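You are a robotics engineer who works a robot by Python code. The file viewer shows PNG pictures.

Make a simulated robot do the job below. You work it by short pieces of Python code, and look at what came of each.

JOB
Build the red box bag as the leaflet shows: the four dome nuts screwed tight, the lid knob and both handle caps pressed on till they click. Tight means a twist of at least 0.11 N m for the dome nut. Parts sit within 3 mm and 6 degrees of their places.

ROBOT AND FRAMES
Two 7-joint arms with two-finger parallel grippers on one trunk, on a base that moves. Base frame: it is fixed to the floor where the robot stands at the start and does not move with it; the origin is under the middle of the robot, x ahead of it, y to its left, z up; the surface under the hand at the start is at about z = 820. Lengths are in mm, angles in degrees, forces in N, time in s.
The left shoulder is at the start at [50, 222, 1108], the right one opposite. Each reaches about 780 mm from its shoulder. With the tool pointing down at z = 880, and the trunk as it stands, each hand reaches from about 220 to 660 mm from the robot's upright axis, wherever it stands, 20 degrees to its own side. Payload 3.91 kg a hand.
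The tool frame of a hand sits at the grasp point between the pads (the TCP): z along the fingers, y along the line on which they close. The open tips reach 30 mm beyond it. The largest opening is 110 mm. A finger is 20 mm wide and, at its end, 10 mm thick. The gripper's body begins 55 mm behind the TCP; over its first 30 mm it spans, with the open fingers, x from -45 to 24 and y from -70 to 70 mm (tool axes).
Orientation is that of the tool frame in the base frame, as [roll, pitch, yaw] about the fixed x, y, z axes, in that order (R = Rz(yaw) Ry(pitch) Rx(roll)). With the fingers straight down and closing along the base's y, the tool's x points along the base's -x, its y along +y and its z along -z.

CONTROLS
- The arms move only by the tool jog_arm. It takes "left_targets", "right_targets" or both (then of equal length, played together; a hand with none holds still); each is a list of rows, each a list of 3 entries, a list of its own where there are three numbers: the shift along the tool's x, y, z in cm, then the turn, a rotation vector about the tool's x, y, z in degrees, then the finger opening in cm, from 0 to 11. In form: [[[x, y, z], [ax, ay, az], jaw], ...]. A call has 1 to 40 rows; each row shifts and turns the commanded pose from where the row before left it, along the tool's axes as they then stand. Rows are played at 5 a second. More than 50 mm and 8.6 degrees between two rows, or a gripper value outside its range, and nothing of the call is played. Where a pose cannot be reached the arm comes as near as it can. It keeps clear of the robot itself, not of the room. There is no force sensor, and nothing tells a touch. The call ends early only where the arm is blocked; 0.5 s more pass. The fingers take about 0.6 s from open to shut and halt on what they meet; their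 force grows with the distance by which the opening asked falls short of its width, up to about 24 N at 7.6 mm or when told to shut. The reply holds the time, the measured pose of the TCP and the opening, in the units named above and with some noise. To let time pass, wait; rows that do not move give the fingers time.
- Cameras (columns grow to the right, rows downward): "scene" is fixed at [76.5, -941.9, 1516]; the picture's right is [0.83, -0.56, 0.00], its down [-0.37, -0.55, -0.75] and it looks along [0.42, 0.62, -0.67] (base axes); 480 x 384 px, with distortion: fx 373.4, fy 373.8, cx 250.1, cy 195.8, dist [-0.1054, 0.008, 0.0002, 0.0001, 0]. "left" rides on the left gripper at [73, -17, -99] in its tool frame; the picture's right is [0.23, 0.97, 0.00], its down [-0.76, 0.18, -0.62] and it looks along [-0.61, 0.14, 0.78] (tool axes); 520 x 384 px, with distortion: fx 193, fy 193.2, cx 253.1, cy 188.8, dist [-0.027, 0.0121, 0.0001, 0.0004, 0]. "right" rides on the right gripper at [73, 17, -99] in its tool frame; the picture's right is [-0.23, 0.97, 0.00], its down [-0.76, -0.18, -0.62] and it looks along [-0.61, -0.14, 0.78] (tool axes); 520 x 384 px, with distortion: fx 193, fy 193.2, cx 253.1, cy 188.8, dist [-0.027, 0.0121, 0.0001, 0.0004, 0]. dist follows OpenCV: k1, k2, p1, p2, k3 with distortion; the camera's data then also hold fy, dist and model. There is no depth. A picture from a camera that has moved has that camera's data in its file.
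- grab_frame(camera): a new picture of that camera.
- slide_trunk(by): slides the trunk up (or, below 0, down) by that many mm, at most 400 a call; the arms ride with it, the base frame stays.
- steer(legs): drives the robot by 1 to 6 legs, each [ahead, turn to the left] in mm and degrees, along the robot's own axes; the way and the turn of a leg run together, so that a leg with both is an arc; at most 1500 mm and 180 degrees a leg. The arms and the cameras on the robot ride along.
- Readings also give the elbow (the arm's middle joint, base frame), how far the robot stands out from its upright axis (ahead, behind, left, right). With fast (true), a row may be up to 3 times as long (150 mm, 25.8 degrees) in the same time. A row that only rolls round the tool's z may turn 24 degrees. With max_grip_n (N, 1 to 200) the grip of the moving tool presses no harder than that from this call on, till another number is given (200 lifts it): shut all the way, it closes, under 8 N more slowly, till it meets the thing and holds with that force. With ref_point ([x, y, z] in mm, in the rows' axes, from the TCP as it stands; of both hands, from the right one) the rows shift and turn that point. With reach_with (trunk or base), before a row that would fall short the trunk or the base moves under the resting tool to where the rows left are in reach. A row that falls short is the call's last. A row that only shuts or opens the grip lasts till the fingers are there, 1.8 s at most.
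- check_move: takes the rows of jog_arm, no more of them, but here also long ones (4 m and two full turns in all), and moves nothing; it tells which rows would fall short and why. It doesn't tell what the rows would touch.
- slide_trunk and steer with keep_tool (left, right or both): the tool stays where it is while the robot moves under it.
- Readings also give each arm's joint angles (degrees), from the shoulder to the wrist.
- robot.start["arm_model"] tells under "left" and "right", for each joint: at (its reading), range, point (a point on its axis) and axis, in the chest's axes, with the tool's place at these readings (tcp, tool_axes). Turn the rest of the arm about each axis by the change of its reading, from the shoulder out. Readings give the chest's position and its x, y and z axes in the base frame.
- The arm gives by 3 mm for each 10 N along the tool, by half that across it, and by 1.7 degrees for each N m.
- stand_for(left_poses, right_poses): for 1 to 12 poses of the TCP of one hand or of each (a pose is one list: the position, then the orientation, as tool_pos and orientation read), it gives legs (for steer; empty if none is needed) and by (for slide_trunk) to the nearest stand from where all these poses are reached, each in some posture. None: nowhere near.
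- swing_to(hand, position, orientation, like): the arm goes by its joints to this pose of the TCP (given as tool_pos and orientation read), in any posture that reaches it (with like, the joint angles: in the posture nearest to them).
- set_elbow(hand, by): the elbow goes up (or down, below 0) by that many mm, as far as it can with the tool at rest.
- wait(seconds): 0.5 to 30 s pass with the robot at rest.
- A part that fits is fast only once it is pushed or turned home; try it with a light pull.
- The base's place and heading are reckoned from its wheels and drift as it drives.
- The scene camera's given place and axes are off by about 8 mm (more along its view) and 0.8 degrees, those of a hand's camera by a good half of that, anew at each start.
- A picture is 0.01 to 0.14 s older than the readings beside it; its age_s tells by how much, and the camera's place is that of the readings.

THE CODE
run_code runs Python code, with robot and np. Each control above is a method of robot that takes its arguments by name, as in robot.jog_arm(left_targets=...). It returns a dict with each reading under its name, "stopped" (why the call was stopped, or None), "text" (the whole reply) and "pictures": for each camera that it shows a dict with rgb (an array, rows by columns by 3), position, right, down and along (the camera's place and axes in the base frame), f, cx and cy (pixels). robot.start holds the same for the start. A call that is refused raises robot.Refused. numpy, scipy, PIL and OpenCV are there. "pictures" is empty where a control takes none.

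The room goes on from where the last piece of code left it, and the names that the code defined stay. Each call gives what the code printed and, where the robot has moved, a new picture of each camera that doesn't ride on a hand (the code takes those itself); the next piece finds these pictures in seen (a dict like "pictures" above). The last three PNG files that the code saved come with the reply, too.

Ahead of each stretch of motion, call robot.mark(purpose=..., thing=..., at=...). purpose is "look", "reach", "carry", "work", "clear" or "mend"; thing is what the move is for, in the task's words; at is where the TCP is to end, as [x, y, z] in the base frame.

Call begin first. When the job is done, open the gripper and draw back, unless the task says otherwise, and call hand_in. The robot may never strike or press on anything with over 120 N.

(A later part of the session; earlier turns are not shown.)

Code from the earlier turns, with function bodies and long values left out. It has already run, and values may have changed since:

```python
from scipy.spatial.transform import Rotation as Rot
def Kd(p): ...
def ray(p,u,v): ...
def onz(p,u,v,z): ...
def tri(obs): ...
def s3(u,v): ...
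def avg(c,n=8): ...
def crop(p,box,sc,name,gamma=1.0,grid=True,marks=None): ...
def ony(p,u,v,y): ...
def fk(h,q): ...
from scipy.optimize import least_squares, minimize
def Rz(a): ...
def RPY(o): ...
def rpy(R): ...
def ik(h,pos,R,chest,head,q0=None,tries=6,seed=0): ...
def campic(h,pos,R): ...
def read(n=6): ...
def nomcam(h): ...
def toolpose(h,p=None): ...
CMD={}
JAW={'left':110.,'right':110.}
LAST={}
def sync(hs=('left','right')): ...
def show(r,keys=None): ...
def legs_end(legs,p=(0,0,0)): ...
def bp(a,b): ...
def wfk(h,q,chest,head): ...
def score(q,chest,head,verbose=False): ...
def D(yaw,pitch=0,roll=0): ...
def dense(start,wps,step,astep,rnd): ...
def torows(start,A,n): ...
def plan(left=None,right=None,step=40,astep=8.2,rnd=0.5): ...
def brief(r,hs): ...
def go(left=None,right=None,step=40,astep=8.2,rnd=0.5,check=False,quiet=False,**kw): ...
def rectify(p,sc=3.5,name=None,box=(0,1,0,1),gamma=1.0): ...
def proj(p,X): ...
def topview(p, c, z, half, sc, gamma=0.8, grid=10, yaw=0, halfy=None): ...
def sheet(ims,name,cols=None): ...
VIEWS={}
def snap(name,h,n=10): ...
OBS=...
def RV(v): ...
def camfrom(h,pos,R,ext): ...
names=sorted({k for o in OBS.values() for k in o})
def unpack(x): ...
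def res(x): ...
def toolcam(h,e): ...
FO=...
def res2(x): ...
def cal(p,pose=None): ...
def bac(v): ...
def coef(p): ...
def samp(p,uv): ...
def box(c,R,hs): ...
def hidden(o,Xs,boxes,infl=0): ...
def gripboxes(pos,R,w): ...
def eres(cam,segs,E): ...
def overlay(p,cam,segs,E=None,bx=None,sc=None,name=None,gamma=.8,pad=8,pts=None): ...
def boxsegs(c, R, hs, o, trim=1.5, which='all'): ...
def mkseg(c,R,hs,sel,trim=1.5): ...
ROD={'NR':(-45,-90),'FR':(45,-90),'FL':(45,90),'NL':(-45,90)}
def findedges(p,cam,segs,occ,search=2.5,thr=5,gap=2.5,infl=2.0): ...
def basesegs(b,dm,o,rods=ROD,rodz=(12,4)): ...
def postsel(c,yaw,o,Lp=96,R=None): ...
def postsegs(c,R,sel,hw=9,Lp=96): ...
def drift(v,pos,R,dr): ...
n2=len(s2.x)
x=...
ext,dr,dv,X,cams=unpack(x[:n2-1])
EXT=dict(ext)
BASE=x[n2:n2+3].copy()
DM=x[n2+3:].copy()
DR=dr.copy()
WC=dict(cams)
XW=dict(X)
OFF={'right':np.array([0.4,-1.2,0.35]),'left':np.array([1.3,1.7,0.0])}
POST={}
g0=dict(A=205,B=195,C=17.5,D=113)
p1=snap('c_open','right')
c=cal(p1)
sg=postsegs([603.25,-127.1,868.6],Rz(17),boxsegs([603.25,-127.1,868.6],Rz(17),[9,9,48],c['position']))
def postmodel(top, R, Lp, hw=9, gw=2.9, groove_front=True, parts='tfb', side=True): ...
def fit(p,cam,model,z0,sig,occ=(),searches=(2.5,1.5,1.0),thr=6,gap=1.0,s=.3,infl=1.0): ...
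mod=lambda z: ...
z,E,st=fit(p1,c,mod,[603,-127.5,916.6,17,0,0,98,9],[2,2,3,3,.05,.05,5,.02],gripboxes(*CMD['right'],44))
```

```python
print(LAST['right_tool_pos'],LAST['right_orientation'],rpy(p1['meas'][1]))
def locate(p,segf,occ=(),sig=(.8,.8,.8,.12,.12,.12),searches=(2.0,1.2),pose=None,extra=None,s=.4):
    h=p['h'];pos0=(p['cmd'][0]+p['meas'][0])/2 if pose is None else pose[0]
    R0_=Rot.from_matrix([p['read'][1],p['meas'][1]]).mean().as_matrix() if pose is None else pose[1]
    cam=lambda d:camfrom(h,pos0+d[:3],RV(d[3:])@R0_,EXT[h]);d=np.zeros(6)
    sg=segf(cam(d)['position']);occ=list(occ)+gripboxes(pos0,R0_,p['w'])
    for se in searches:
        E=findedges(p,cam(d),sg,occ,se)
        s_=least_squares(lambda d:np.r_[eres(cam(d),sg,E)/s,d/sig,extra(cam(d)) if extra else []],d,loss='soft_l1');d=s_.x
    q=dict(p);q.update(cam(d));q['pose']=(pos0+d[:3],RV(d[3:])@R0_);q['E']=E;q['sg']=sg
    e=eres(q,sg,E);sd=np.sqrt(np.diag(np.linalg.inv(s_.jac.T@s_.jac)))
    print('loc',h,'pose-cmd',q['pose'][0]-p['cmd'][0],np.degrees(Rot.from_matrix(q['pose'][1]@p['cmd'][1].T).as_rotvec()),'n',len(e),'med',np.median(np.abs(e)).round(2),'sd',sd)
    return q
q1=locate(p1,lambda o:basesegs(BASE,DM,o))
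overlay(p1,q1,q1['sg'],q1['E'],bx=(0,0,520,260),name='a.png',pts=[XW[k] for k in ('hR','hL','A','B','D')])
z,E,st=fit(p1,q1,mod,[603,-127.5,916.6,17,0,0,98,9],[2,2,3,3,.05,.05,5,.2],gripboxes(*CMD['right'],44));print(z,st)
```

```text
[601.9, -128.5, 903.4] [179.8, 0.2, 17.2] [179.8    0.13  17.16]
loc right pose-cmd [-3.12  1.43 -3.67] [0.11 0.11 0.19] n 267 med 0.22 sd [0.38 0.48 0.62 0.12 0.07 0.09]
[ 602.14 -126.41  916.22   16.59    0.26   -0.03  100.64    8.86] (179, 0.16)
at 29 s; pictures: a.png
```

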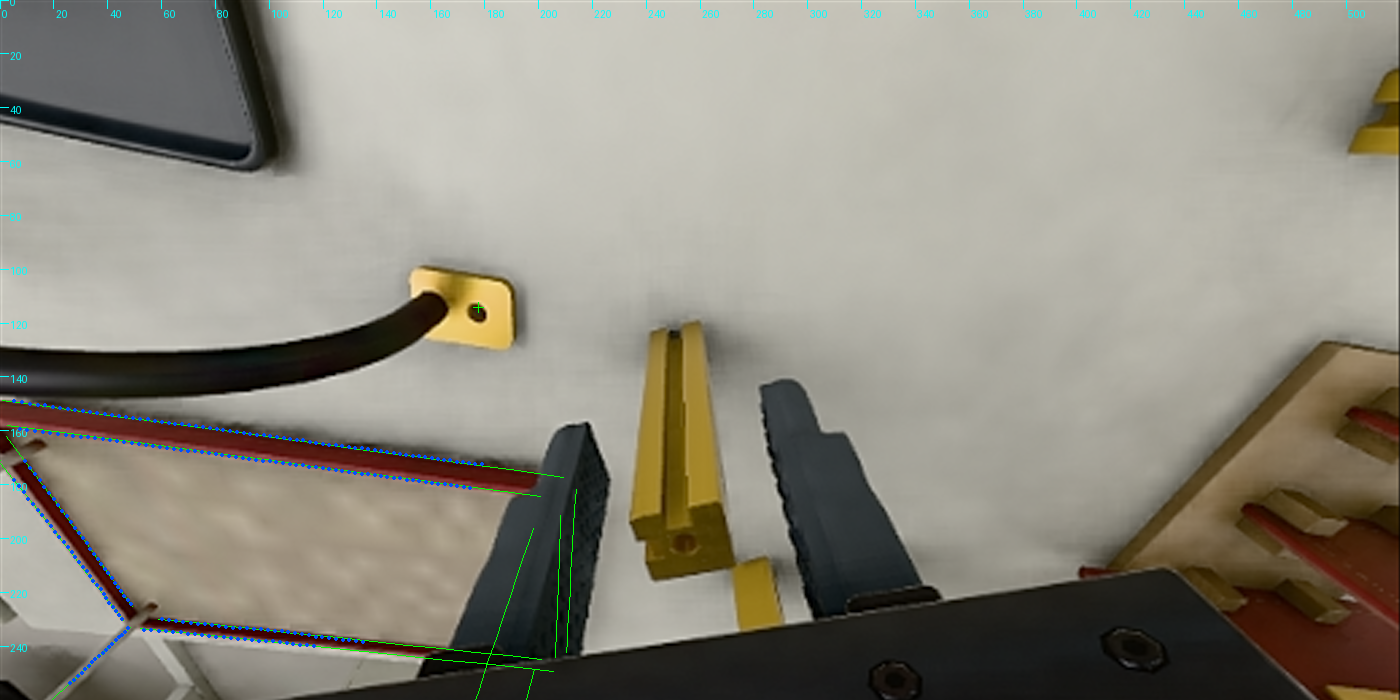

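```python
def postall(z,hw,Lp,zt,o):
    R=Rz(z[2]);c=np.array([z[0],z[1],zt+Lp/2]);l=(o-c)@R;S_=[];W_=lambda *v:c+R@np.array(v,float)
    d=l[:2]/np.linalg.norm(l[:2])
    vis={(ax,s_):(s_*l[ax]-hw)/np.linalg.norm(l) for ax in (0,1) for s_ in (-1,1)}
    for sx in (-1,1):
        for sy in (-1,1):
            a,b=vis[(0,sx)],vis[(1,sy)]
            if max(a,b)>.15 and (min(a,b)<-.01 or min(a,b)>.15): S_.append(('v',sx,sy))
    for (ax,s_),v in vis.items():
        if v<-.01 or v>.15: S_.append(('t',ax,s_))
        if v>.15: S_.append(('b',ax,s_))
    return S_
def postgeo(z,hw,Lp,zt,sel):
    R=Rz(z[2]);c=np.array([z[0],z[1],zt]);W_=lambda v:c+R@np.array(v,float);S_=[]
    for k,a,b in sel:
        if k=='v': S_.append((W_([a*hw,b*hw,4]),W_([a*hw,b*hw,Lp-3]),'e'))
        else:
            for t0,t1 in ((-hw+.8,-3.5),(3.5,hw-.8)):
                u=[0,0,Lp if k=='t' else 0];v=list(u);u[a]=v[a]=b*hw;u[1-a]=t0;v[1-a]=t1;S_.append((W_(u),W_(v),'e'))
    return S_
crop(p1,(150,95,200,135),14,'a.png')
OBS['c_open']=dict(C=(254.2,201.7),hR=(177.3,115.8),fNL=(56.3,225.2),fFL=(15,165.5))
vn=list(OBS);nV=len(vn)
def U(x):
    o={};i=0
    for k,n in (('er',6),('el',6),('dr',3),('dv',6*nV),('X',3*len(names)),('b',3),('dm',7),('po',12),('pd',3),('w',1),('bias',2),('fs',1)):
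        o[k]=x[i:i+n];i+=n
    o['dv']=o['dv'].reshape(-1,6);o['X']=dict(zip(names,o['X'].reshape(-1,3)));o['po']=dict(zip('ABCD',o['po'].reshape(4,3)));o['c']={}
    for v,d in zip(vn,o['dv']):
        p=VIEWS[v];pos,R=drift(v,p['meas'][0]+d[:3],RV(d[3:])@p['meas'][1],o['dr'])
        c=camfrom(p['h'],pos,R,o['er'] if p['h']=='right' else o['el'])
        if p['h']=='right': c['f']*=1+o['fs'][0]/100;c['fy']*=1+o['fs'][0]/100
        o['c'][v]=c
    return o
xg=np.r_[EXT['right'],EXT['left'],DR,dv.ravel(),np.zeros(6),np.array([XW[k] for k in names]).ravel(),BASE,DM,np.array([[*XW[k][:2],POST[k][2]] for k in 'ABCD']).ravel(),9,99,818,9.6,0,0,0]
ev=['R0','R1','r5','r6','c_open','l6','L1','L2'];pv=['R0','R1','R2','r5','r6','c_open']
def inward(cam,sg,E,dm):  # +1 where the normal points from red to not red
    return 1
for it in range(3):
    o=U(xg);EB={};EP={};OO={v:o['c'][v]['position'].copy() for v in vn};SG={};SEL={}
    for v in vn:
        p=VIEWS[v];c=o['c'][v];gb=gripboxes(*drift(v,*p['meas'],o['dr']),p['jaw'])
        pb={k:box([*o['po'][k][:2],868],Rz(o['po'][k][2]),[9,9,50]) for k in 'ABCD'}
        if v in ev:
            E=findedges(p,c,basesegs(o['b'],o['dm'],OO[v]),gb+list(pb.values()),2.0 if it==0 else 1.3);EB[v]=E
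            red=lambda uv:samp(p,uv)@[1,-1,0]
            SG[v]=np.sign(red(E[:,2:4]-E[:,4:6])-red(E[:,2:4]+E[:,4:6]))*(E[:,0]<8)
        if v in pv:
            for k in 'ABCD':
                SEL[v,k]=postall(o['po'][k],*o['pd'],OO[v])
                EP[v,k]=findedges(p,c,postgeo(o['po'][k],*o['pd'],SEL[v,k]),gb+[pb[j] for j in pb if j!=k],2.0 if it==0 else 1.2,thr=10,gap=2)
    def resg(x):
        o=U(x);r=[];X=o['X'];dm=o['dm'];b=o['b'];w=o['w'][0]
        for v,ob in OBS.items(): r.append(((proj(o['c'][v],[X[k] for k in ob])-np.array(list(ob.values())))/np.array([[.15 if (k[0] in 'ABCDh' and v in('r6','c_open')) else .35] for k in ob])).ravel())
        r+=[(o['dv']/[.8,.8,.8,.08,.08,.08]).ravel(),x[:12]/np.tile([5,5,5,.4,.4,.4],2),o['dr']/[10,10,1],o['fs']/.3]
        for h,e in (('right',o['er']),('left',o['el'])):
            c=toolcam(h,e)
            if h=='right': c['f']*=1+o['fs'][0]/100;c['fy']*=1+o['fs'][0]/100
            r.append(((proj(c,[[w,-55,30],[-w,-55,30],[w,55,30],[-w,55,30]])-FO[h])/(.15 if h=='right' else .3)).ravel())
        for v in ev:
            lf=VIEWS[v]['h']=='left';r.append((eres(o['c'][v],basesegs(b,dm,OO[v]),EB[v])+SG[v]*o['bias'][int(lf)])/(1.2 if lf else .7))
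        for (v,k),E in EP.items(): r.append(eres(o['c'][v],postgeo(o['po'][k],*o['pd'],SEL[v,k]),E)/.7)
        for k,(a,b_) in ROD.items():
            w_=np.r_[b[:2],0]+Rz(b[2])@[a,b_,0];r.append((X['f'+k]-w_-[0,0,dm[4]])/[.5,.5,1.5]);r.append((X['t'+k]-w_-[0,0,dm[6]])/[.5,.5,1.])
        for k in 'ABCD': r.append((X[k]-[*o['po'][k][:2],o['pd'][1]+o['pd'][2]])/.1)
        return np.concatenate(r)
    sg_=least_squares(resg,xg,loss='soft_l1',max_nfev=10);xg=sg_.x
o=U(xg);sd=U(np.sqrt(np.diag(np.linalg.inv(sg_.jac.T@sg_.jac))))
for k in ('er','el','dr','b','dm','pd','w','bias','fs'): print(k,o[k],sd[k])
print(o['po'],o['X']['hR'],o['X']['hL']);print(dict(zip(vn,o['dv'])))
```

```text
er [-5.14 -1.83  8.64 -0.41  0.52 -0.34] [0.21 0.21 0.3  0.05 0.07 0.07]
el [-1.83  1.26 -1.4  -0.18  0.43 -0.04] [0.35 0.33 0.35 0.1  0.12 0.1 ]
dr [-3.08  5.4   0.07] [0.89 0.86 0.09]
b [503.72  18.69  -5.47] [0.49 0.58 0.08]
dm [ 57.16 101.84   2.76 824.16 830.93 834.67 940.21] [0.24 0.26 0.4  0.61 0.58 0.59 0.75]
pd [  8.74 101.36 816.34] [0.06 0.39 0.73]
w [9.63] [0.07]
bias [0.24 0.4 ] [0.09 0.1 ]
fs [0.07] [0.16]
{'A': array([ 497.41, -170.78,  207.1 ]), 'B': array([ 508.25, -222.67,  194.16]), 'C': array([ 603.61, -127.4 ,   18.68]), 'D': array([ 686.06, -316.57,  108.28])} [614.02 -60.63 823.29] [629.52 118.34 822.56]
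{'R0': array([ 0.31, -0.35,  0.01,  0.01,  0.01,  0.  ]), 'R1': array([-0.81,  0.51,  0.52,  0.05,  0.06, -0.01]), 'R2': array([ 0.12,  0.05, -0.14,  0.  , -0.02, -0.01]), 'r5': array([ 0.04, -0.4 , -0.05, -0.02,  0.01, -0.03]), 'r6': array([-0.1 , -0.82, -1.17, -0.07, -0.01, -0.02]), 'l6': array([-0.26,  1.49, -0.32,  0.04,  0.02, -0.  ]), 'L1': array([ 0.27, -0.07, -0.01, -0.01,  0.02,  0.03]), 'L2': array([ 1.17,  0.74,  0.96,  0.01, -0.04,  0.02]), 'c_open': array([-0.55, -0.46,  0.1 ,  0.13,  0.06,  0.13])}
at 29 s; pictures: a.png
```

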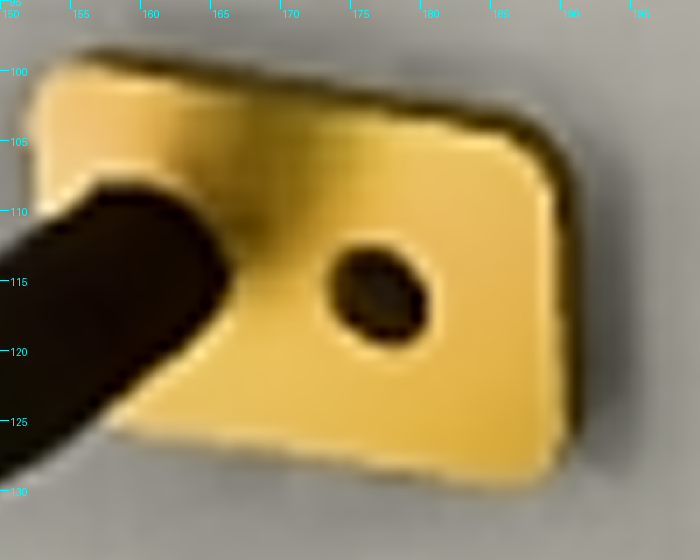

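```python
EXT={'right':o['er'].copy(),'left':o['el'].copy()};BASE=o['b'].copy();DM=o['dm'].copy();POST={k:v.copy() for k,v in o['po'].items()};XW=dict(o['X']);WC=dict(o['c']);DR=o['dr'].copy()
DM[:3]+=[.3,.3,.6]   # colour blur makes the rim look wider
def grip(h,w,n=None):
    kw={} if n is None else dict(max_grip_n=n)
    r=robot.jog_arm(**{h+'_targets':[[[0,0,0],[0,0,0],w/10]]},**kw);JAW[h]=w;brief(r,[h]);return r
def rodxy(k,b=None):
    b=BASE if b is None else b
    return b[:2]+(Rz(b[2])@[*ROD[k],0])[:2]
grip('right',0,16)
p2=snap('c_shut','right')
def toolview(p):
    q=dict(p);q.update(toolcam(p['h'],EXT[p['h']]));return q
FL=np.diag([1.,-1,-1])
def inhand(p,z0,parts='tfb',sig=(2,2,3,3,.3,.3,.3,.05),name=None,searches=(3,1.5,1.0)):
    # z: top centre in the tool frame, yaw, tilt about x, tilt about y, length, half width
    q=toolview(p);mod=lambda z:postmodel(z[:3],RV([z[4],z[5],z[3]])@FL,z[6],z[7],parts=parts)
    z,E,st=fit(p,q,mod,z0,sig,gripboxes(np.zeros(3),np.eye(3),p['w']+1.5),searches=searches,infl=.3)
    bot=z[:3]+RV([z[4],z[5],z[3]])@[0,0,z[6]];print('in hand',z,st,'bottom',bot)
    if name: overlay(p,q,mod(z),E,bx=(215,95,295,225),name=name,pts=[z[:3]])
    return z,bot
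za,_=inhand(p1,[1.2,.9,-14.2,0,0,0,101,8.8])
zb,_=inhand(p2,[1.2,0,-14.2,0,0,0,101,8.8],name='a.png')
```

```text
right at [ 602.79 -126.38  903.45] rpy [179.79   0.09  17.15] err [-0.51  0.82 -1.55] aerr [-0.23, 0.03, 0.15] w 17.9 q [99.7, 11.0, -129.0, 100.0, -85.5, 52.2, 79.5]
t 30.1 chest [216.5, -173.9, 1233.0] stopped: None
in hand [  1.48   1.19 -14.67   0.72   0.15   0.2  100.86   8.88] (178, 0.17) bottom [ 1.83  0.92 86.19]
in hand [  1.13  -0.   -14.32  -0.3   -0.1    0.2  101.07   8.78] (176, 0.13) bottom [ 1.48  0.18 86.75]
at 30 s; pictures: scene, a.png
```

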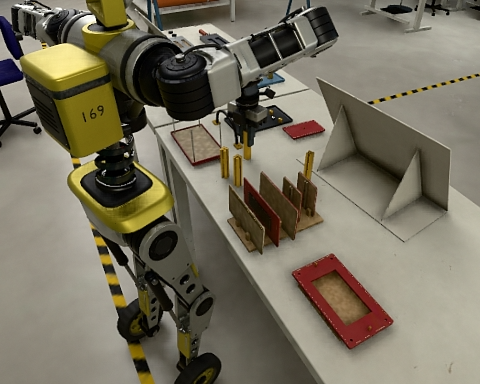

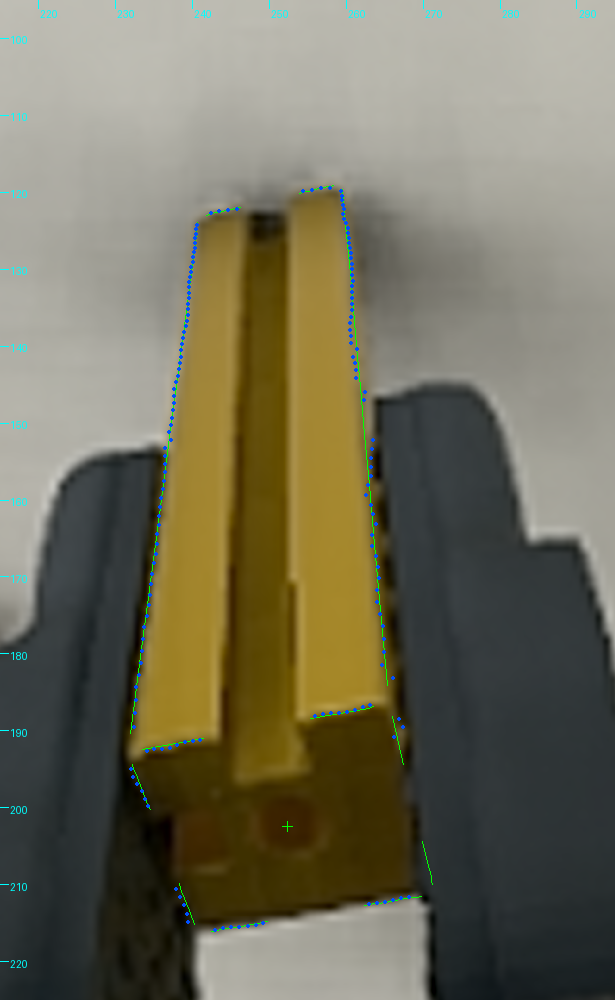

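```python
bot=np.array([1.5,0.15,86.7]);Rt=D(BASE[2]-.2);tg=np.r_[rodxy('NR'),DM[6]+32]-Rt@bot
robot.mark(purpose='carry',thing='corner post',at=[tg[0],tg[1],918])
go(right=[([603.3,-127.2,985],None),([560,-118,1055],D(8)),(tg,Rt)],step=35)
p3=snap('c_hov','right');l3=snap('c_hovL','left')
zc,bot=inhand(p3,zb)
def heldbox(pose,z): return box(pose[0]+pose[1]@(z[:3]+[0,0,z[6]/2]),pose[1],[9.5,9.5,z[6]/2])
q=locate(p3,lambda o:basesegs(BASE,DM,o),[heldbox(p3['cmd'],zc)])
print('post bottom',q['pose'][0]+q['pose'][1]@bot,'rod',rodxy('NR'))
overlay(p3,q,q['sg'],q['E'],bx=(0,0,400,250),name='a.png')
overlay(p3,q,[],None,bx=(220,60,290,140),name='b.png',pts=[[*rodxy('NR'),DM[6]],[*rodxy('NR'),DM[4]]])
```

```text
right at [ 445.88  -66.41 1058.1 ] rpy [-179.88    0.13   -5.53] err [-2.98 -0.1  -0.81] aerr [0.13, 0.11, 0.14] w 17.9 q [123.6, -2.4, -110.1, 117.0, -65.5, 58.2, 124.5]
t 32.6 chest [216.6, -173.8, 1234.7] stopped: None
in hand [ -1.17  -0.53 -11.66  -1.08  -0.56   0.8  100.79   9.24] (132, 0.18) bottom [ 0.24  0.45 89.11]
loc right pose-cmd [-0.86 -0.54 -1.51] [0.31 0.27 0.23] n 378 med 0.11 sd [0.3  0.31 0.27 0.08 0.07 0.04]
post bottom [447.78 -66.84 968.29] rod [450.35 -66.61]
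at 33 s; pictures: scene, a.png, b.png
```

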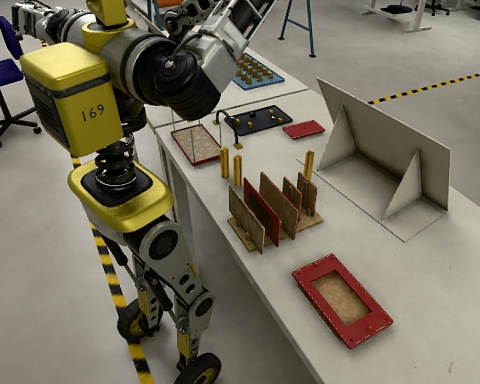

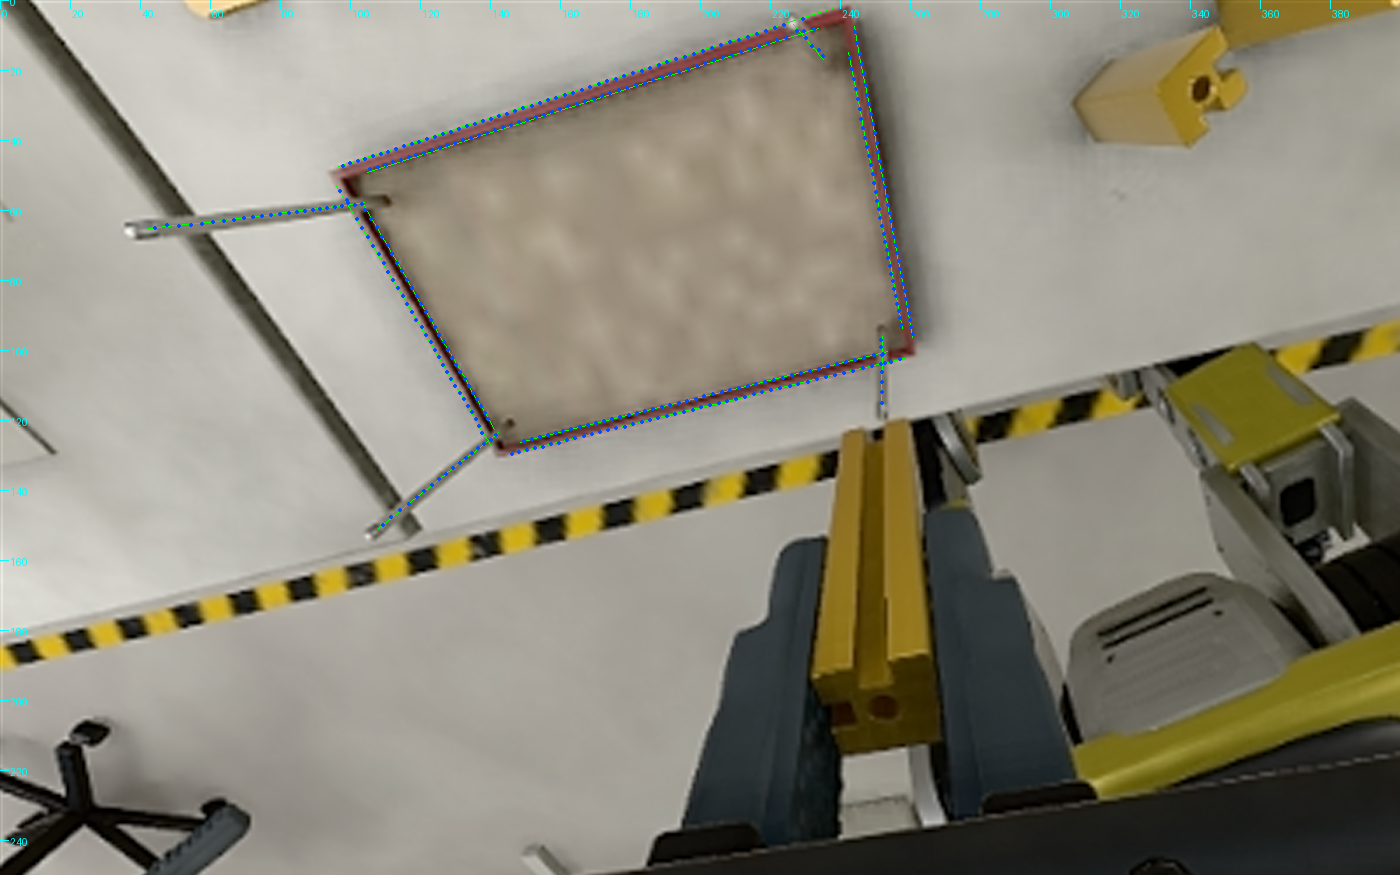

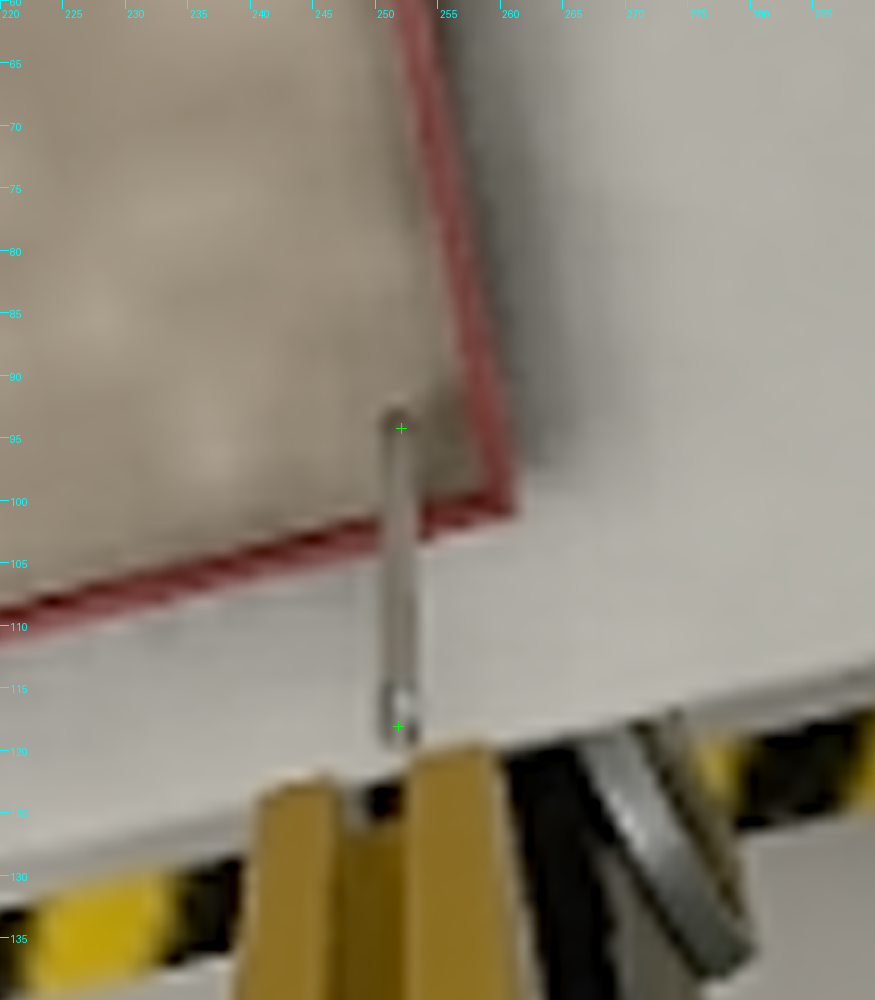

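```python
mod=lambda z:postmodel(z[:3],RV([z[4],z[5],z[3]])@FL,z[6],z[7])
sheet([overlay(p,toolview(p),mod(zb),None,bx=(225,110,280,222),sc=9,pts=[zb[:3]]) for p in (p2,p3)],'a.png')
ql=locate(l3,lambda o:basesegs(BASE,DM,o))
pb=q['pose'][0]+q['pose'][1]@[1.5,.15,86.7];print(pb)
sgs=postgeo([pb[0],pb[1],BASE[2]],9,100,pb[2],postall([pb[0],pb[1],BASE[2]],9,100,pb[2],ql['position']))
overlay(l3,ql,ql['sg']+sgs,None,bx=(185,135,265,235),name='b.png')
```

```text
loc left pose-cmd [1.56 2.   3.5 ] [0.48 0.69 0.14] n 202 med 0.29 sd [0.38 0.5  0.91 0.13 0.14 0.07]
[449.07 -66.67 970.69]
at 33 s; pictures: a.png, b.png
```

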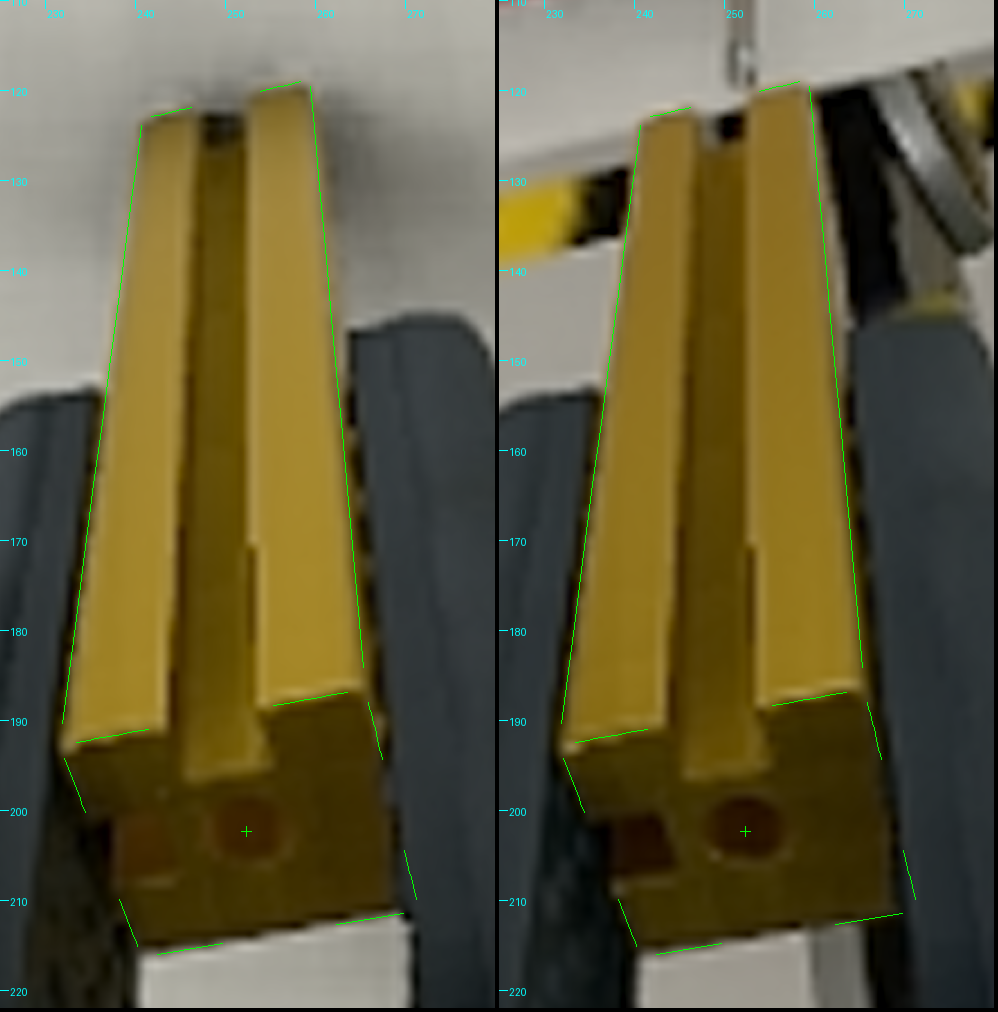

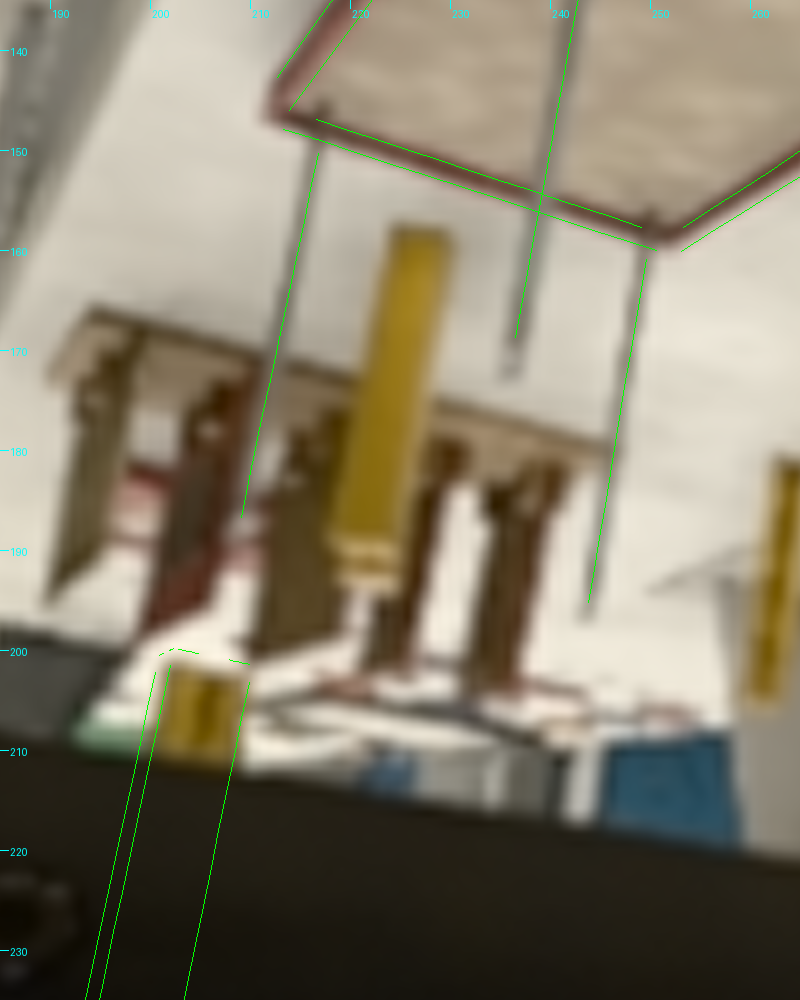

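```python
bot=np.array([1.5,0.15,86.7]);zc=zb
def rel(h,d,R=None,jaw=None,step=None):
    w=(CMD[h][0]+np.array(d,float),R,jaw);return w if step is None else w+(step,)
def postcheck(k,name=None,show=False):
    p=snap(name or 'tmp','right');q=locate(p,lambda o:basesegs(BASE,DM,o),[heldbox(p['cmd'],zc)]+OCC)
    pb=q['pose'][0]+q['pose'][1]@bot;e=np.r_[rodxy(k),DM[6]]-pb
    print('rod tip - post bottom',e,'axis tilt',np.degrees((q['pose'][1]@RV([zc[4],zc[5],0])@[0,0,1])[:2]))
    if show: overlay(p,q,q['sg'],q['E'],bx=(0,0,520,250),name='a.png')
    return e,q
OCC=[]
go(right=[rel('right',[1.3,0.05,-26.5],step=15)])
e,q=postcheck('NR','c_h2',True)
```

```text
right at [ 450.    -66.4  1032.02] rpy [-179.88    0.07   -5.56] err [-0.17 -0.14 -0.39] aerr [0.12, 0.05, 0.11] w 17.9 q [121.3, -4.4, -113.8, 117.0, -69.4, 54.8, 126.3]
t 33.6 chest [216.6, -173.8, 1234.7] stopped: None
loc right pose-cmd [-0.24 -1.28 -2.4 ] [0.29 0.25 0.25] n 410 med 0.12 sd [0.24 0.27 0.27 0.08 0.06 0.03]
rod tip - post bottom [-0.68  0.78 -3.09] axis tilt [-0.06  0.17]
at 34 s; pictures: scene, a.png
```

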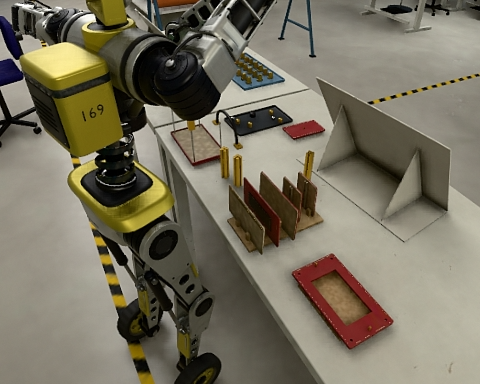

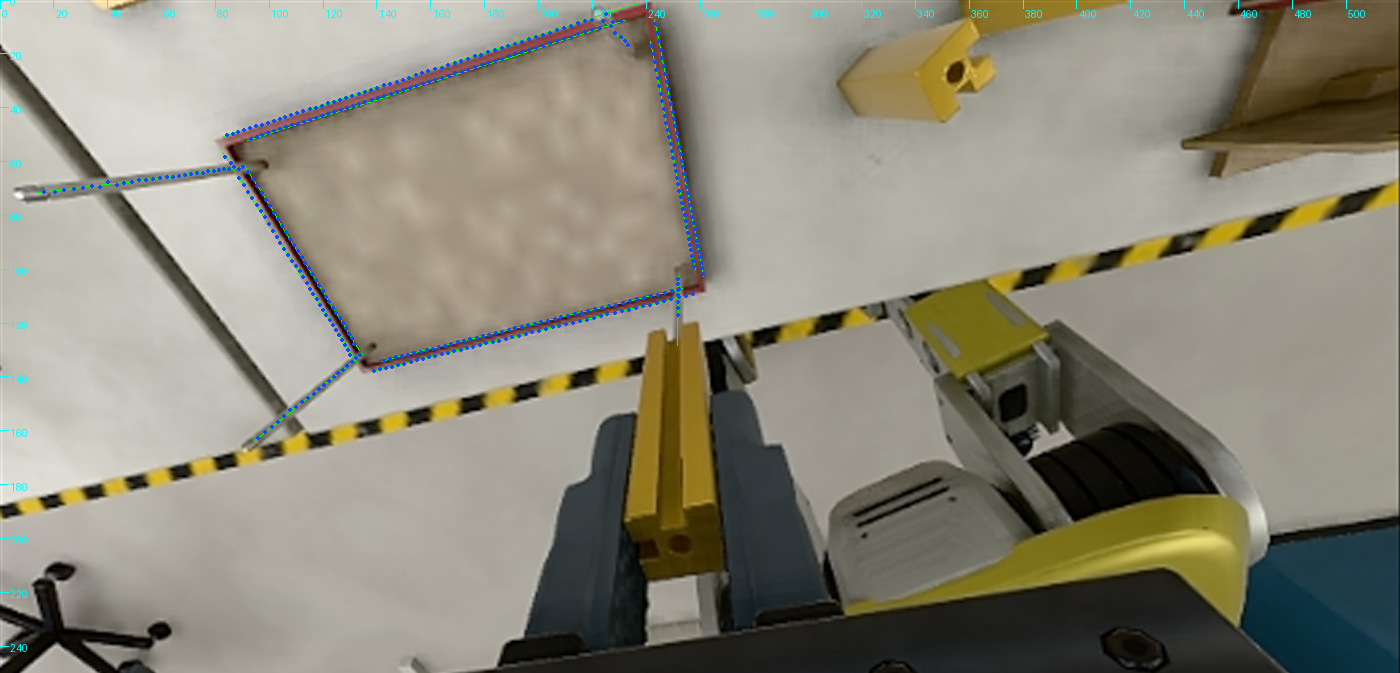

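```python
go(right=[rel('right',[e[0],e[1],-1.5])],rnd=0)
e,q=postcheck('NR','c_h3')
```

```text
right at [ 449.36  -64.92 1028.91] rpy [-179.79    0.04   -5.58] err [-0.13  0.56 -1.99] aerr [0.21, 0.02, 0.09] w 17.9 q [121.1, -4.6, -114.0, 116.8, -69.5, 54.7, 126.2]
t 34.1 chest [216.7, -173.7, 1234.7] stopped: None
loc right pose-cmd [ 0.97 -1.24 -2.24] [0.28 0.21 0.27] n 415 med 0.11 sd [0.24 0.26 0.26 0.08 0.06 0.03]
rod tip - post bottom [-1.27 -0.02 -1.76] axis tilt [-0.02  0.16]
at 34 s; pictures: scene
```

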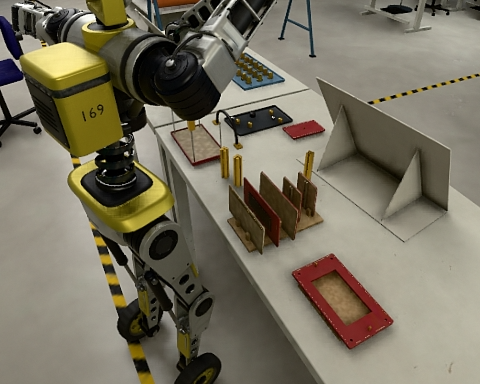

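```python
e,q=postcheck('NR','c_h4')
a,b=VIEWS['c_h3'],VIEWS['c_h4'];print(a['meas'][0],b['meas'][0],np.abs(a['rgb']-b['rgb']).mean())
for n in ('c_hov','c_h2','c_h3'): print(n,VIEWS[n]['read'][0]-VIEWS[n]['cmd'][0],VIEWS[n]['meas'][0]-VIEWS[n]['cmd'][0],rpy(VIEWS[n]['read'][1]))
sheet([crop(VIEWS[n],(235,85,275,135),12,None,.8) for n in ('c_h2','c_h3','c_h4')],'a.png')
```

```text
loc right pose-cmd [ 0.95 -1.29 -2.26] [0.29 0.21 0.27] n 415 med 0.11 sd [0.24 0.26 0.26 0.08 0.06 0.03]
rod tip - post bottom [-1.26  0.   -1.74] axis tilt [-0.02  0.17]
[ 449.36  -64.92 1028.91] [ 449.36  -64.92 1028.91] 0.34950206
c_hov [-2.27 -0.29 -0.11] [-2.98 -0.1  -0.81] [-179.8    0.    -5.6]
c_h2 [-1.47 -2.54 -1.01] [-0.17 -0.14 -0.39] [-179.9    0.    -5.6]
c_h3 [ 0.11 -1.42 -2.51] [-0.13  0.56 -1.99] [-179.9   -0.    -5.5]
at 34 s; pictures: a.png
```

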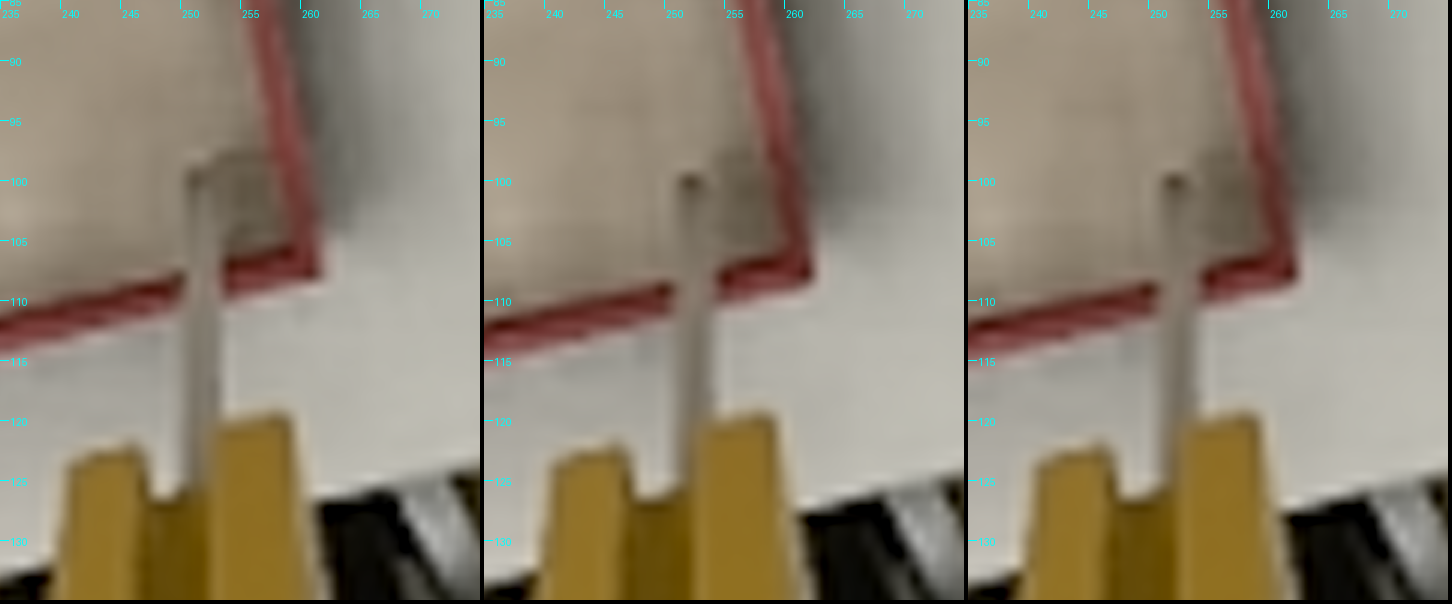

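```python
q_prev=np.array(LAST['right_joint angles'])
go(right=[rel('right',[-1.2,0,-0.5])],rnd=0)
e,q=postcheck('NR','c_h5');print(LAST['right_tool_pos']-CMD['right'][0])
```

```text
right at [ 449.41  -66.91 1029.56] rpy [-179.82    0.     -5.56] err [ 1.12 -1.43 -0.85] aerr [0.18, -0.01, 0.11] w 17.9 q [121.2, -4.7, -113.9, 117.0, -69.6, 54.6, 126.5]
t 34.5 chest [216.6, -173.7, 1234.7] stopped: None
loc right pose-cmd [ 0.8  -1.78 -2.22] [0.36 0.24 0.26] n 415 med 0.11 sd [0.23 0.26 0.26 0.08 0.06 0.03]
rod tip - post bottom [ 0.14  0.4  -1.28] axis tilt [-0.05  0.24]
[-1.49 -1.62 -0.51]
at 35 s; pictures: scene
```

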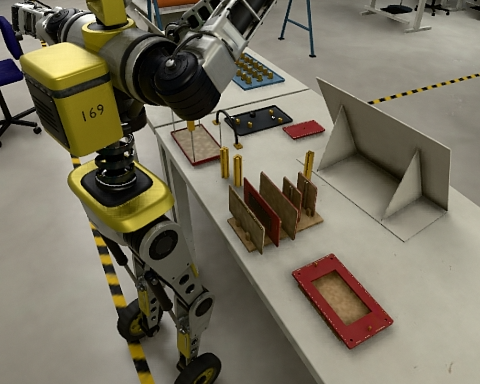

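```python
go(right=[rel('right',[0.1,0.3,-7],step=2)],rnd=0)
e,q=postcheck('NR','c_h6')
def cmpheld(a,b,name='a.png',bx=(225,85,280,222)):
    sheet([overlay(p,toolview(p),mod(zc),None,bx=bx,sc=7,pts=[zc[:3]]) for p in (VIEWS[a],VIEWS[b])],name)
cmpheld('c_h5','c_h6')
```

```text
right at [ 448.05  -65.81 1021.98] rpy [-179.87    0.03   -5.54] err [-0.34 -0.63 -1.43] aerr [0.13, 0.02, 0.13] w 17.9 q [120.5, -5.4, -114.9, 116.8, -70.6, 53.6, 127.1]
t 35.6 chest [216.6, -173.8, 1234.7] stopped: None
loc right pose-cmd [ 0.31 -1.6  -2.79] [0.35 0.23 0.24] n 426 med 0.11 sd [0.22 0.27 0.27 0.08 0.06 0.03]
rod tip - post bottom [ 0.52 -0.07  6.3 ] axis tilt [-0.04  0.23]
at 36 s; pictures: scene, a.png
```

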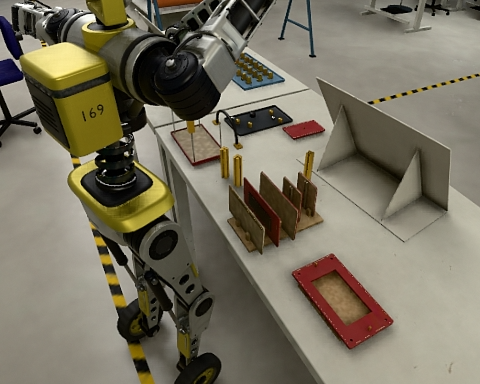

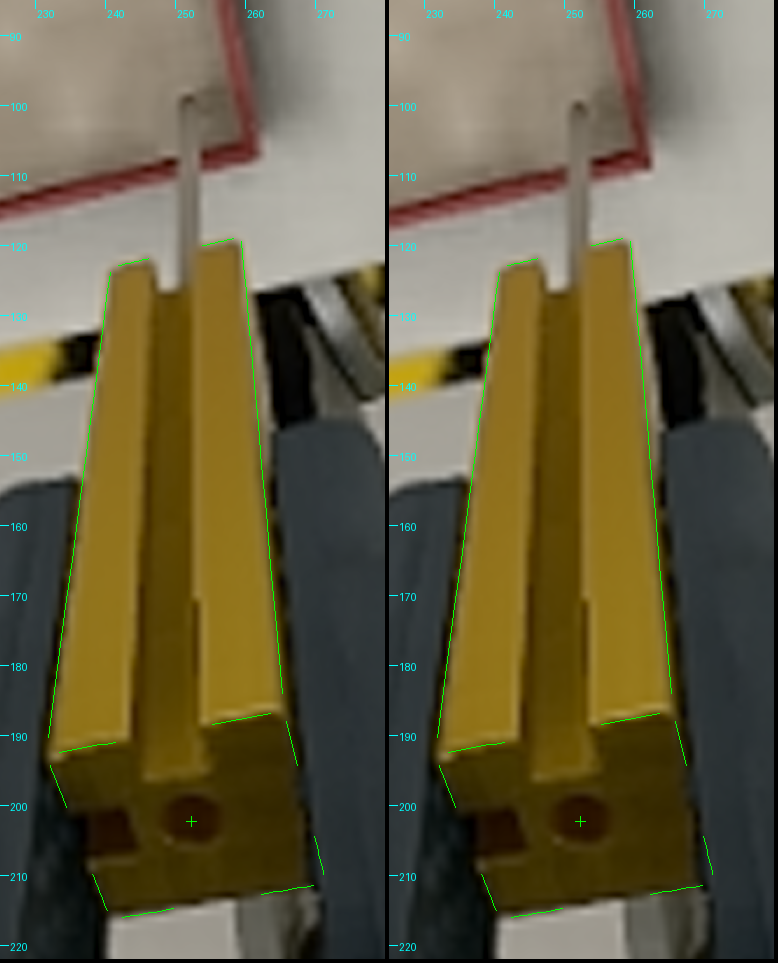

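```python
go(right=[rel('right',[0.4,0,-95],step=14)])
e,q=postcheck('NR','c_h7',True)
pb=q['pose'][0]+q['pose'][1]@bot;print(pb,rpy(q['pose'][1]))
cmpheld('c_h6','c_h7','b.png')
```

```text
right at [447.54 -64.95 926.33] rpy [-179.81    0.06   -5.58] err [-1.25  0.23 -2.08] aerr [0.19, 0.04, 0.09] w 17.9 q [106.3, -10.3, -124.3, 112.4, -87.6, 49.8, 135.1]
t 37.8 chest [215.9, -173.9, 1231.1] stopped: None
loc right pose-cmd [ 0.18 -0.75 -2.54] [0.24 0.15 0.27] n 473 med 0.3 sd [0.18 0.15 0.25 0.08 0.06 0.05]
rod tip - post bottom [  0.12  -0.75 101.04] axis tilt [0.04 0.12]
[450.23 -65.86 839.16] [-179.78    0.17   -5.4 ]
at 38 s; pictures: scene, a.png, b.png
```

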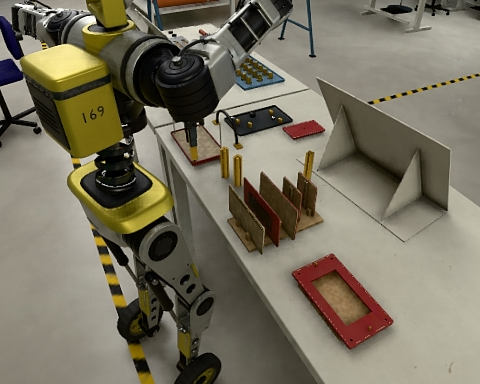

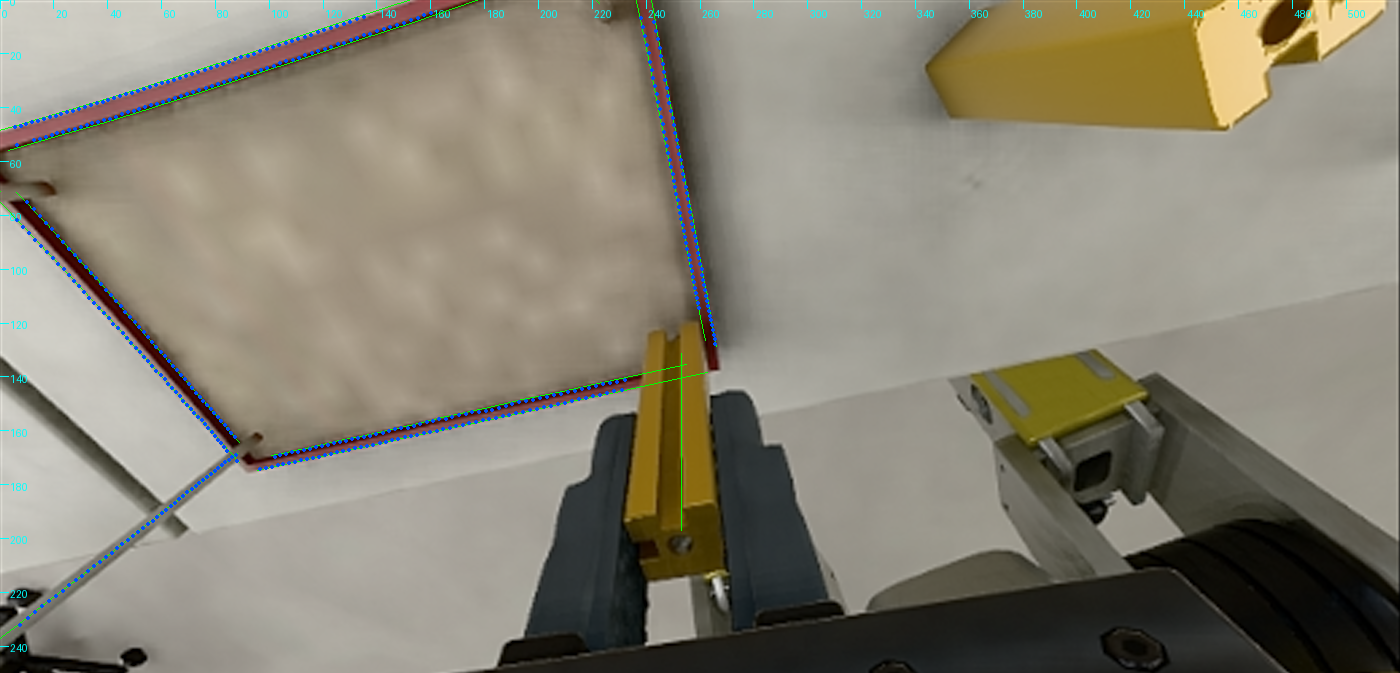

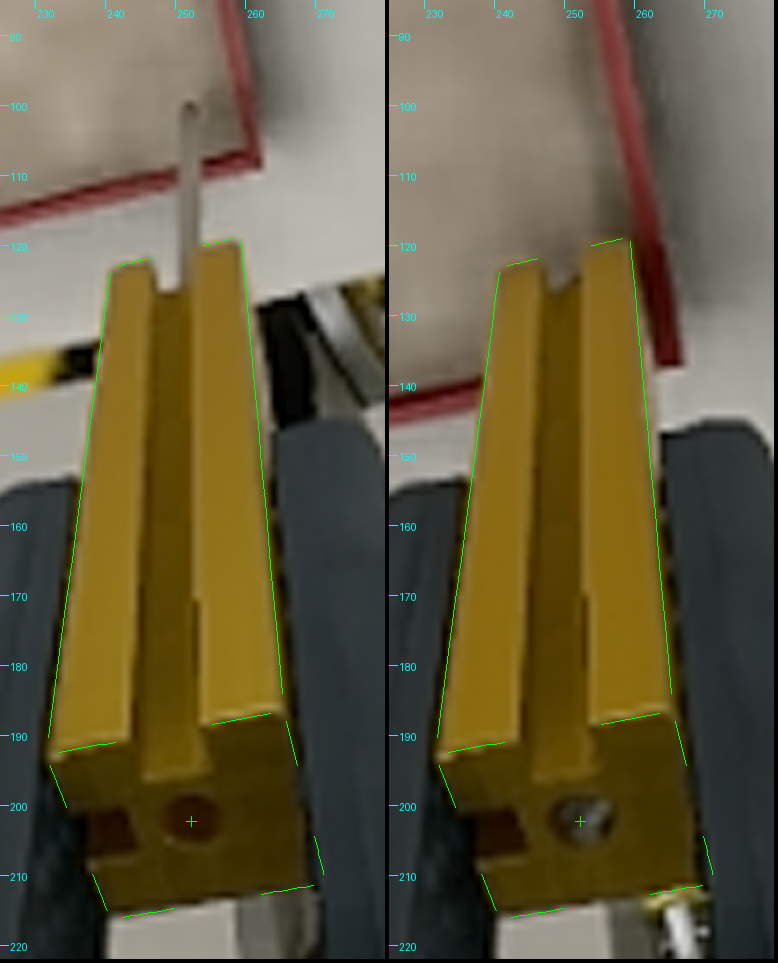

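```python
go(right=[rel('right',[0,-.4,-9.5],step=4)],rnd=0)
e,q=postcheck('NR','c_h8')
pb=q['pose'][0]+q['pose'][1]@bot;print(pb,rpy(q['pose'][1]))
cmpheld('c_h7','c_h8','b.png',(225,105,280,235))
```

```text
right at [450.37 -66.25 917.24] rpy [-179.86   -0.08   -5.58] err [ 1.58 -0.67 -1.67] aerr [0.14, -0.1, 0.09] w 17.9 q [102.5, -8.9, -123.5, 111.9, -91.1, 52.6, 135.7]
t 38.6 chest [215.9, -173.8, 1230.8] stopped: None
loc right pose-cmd [ 0.63 -1.15 -1.2 ] [0.07 0.06 0.4 ] n 402 med 0.2 sd [0.16 0.14 0.21 0.07 0.06 0.04]
rod tip - post bottom [ -0.47   0.29 109.2 ] axis tilt [ 0.13 -0.05]
[450.82 -66.9  831.  ] [-179.93    0.06   -5.27]
at 39 s; pictures: scene, b.png
```

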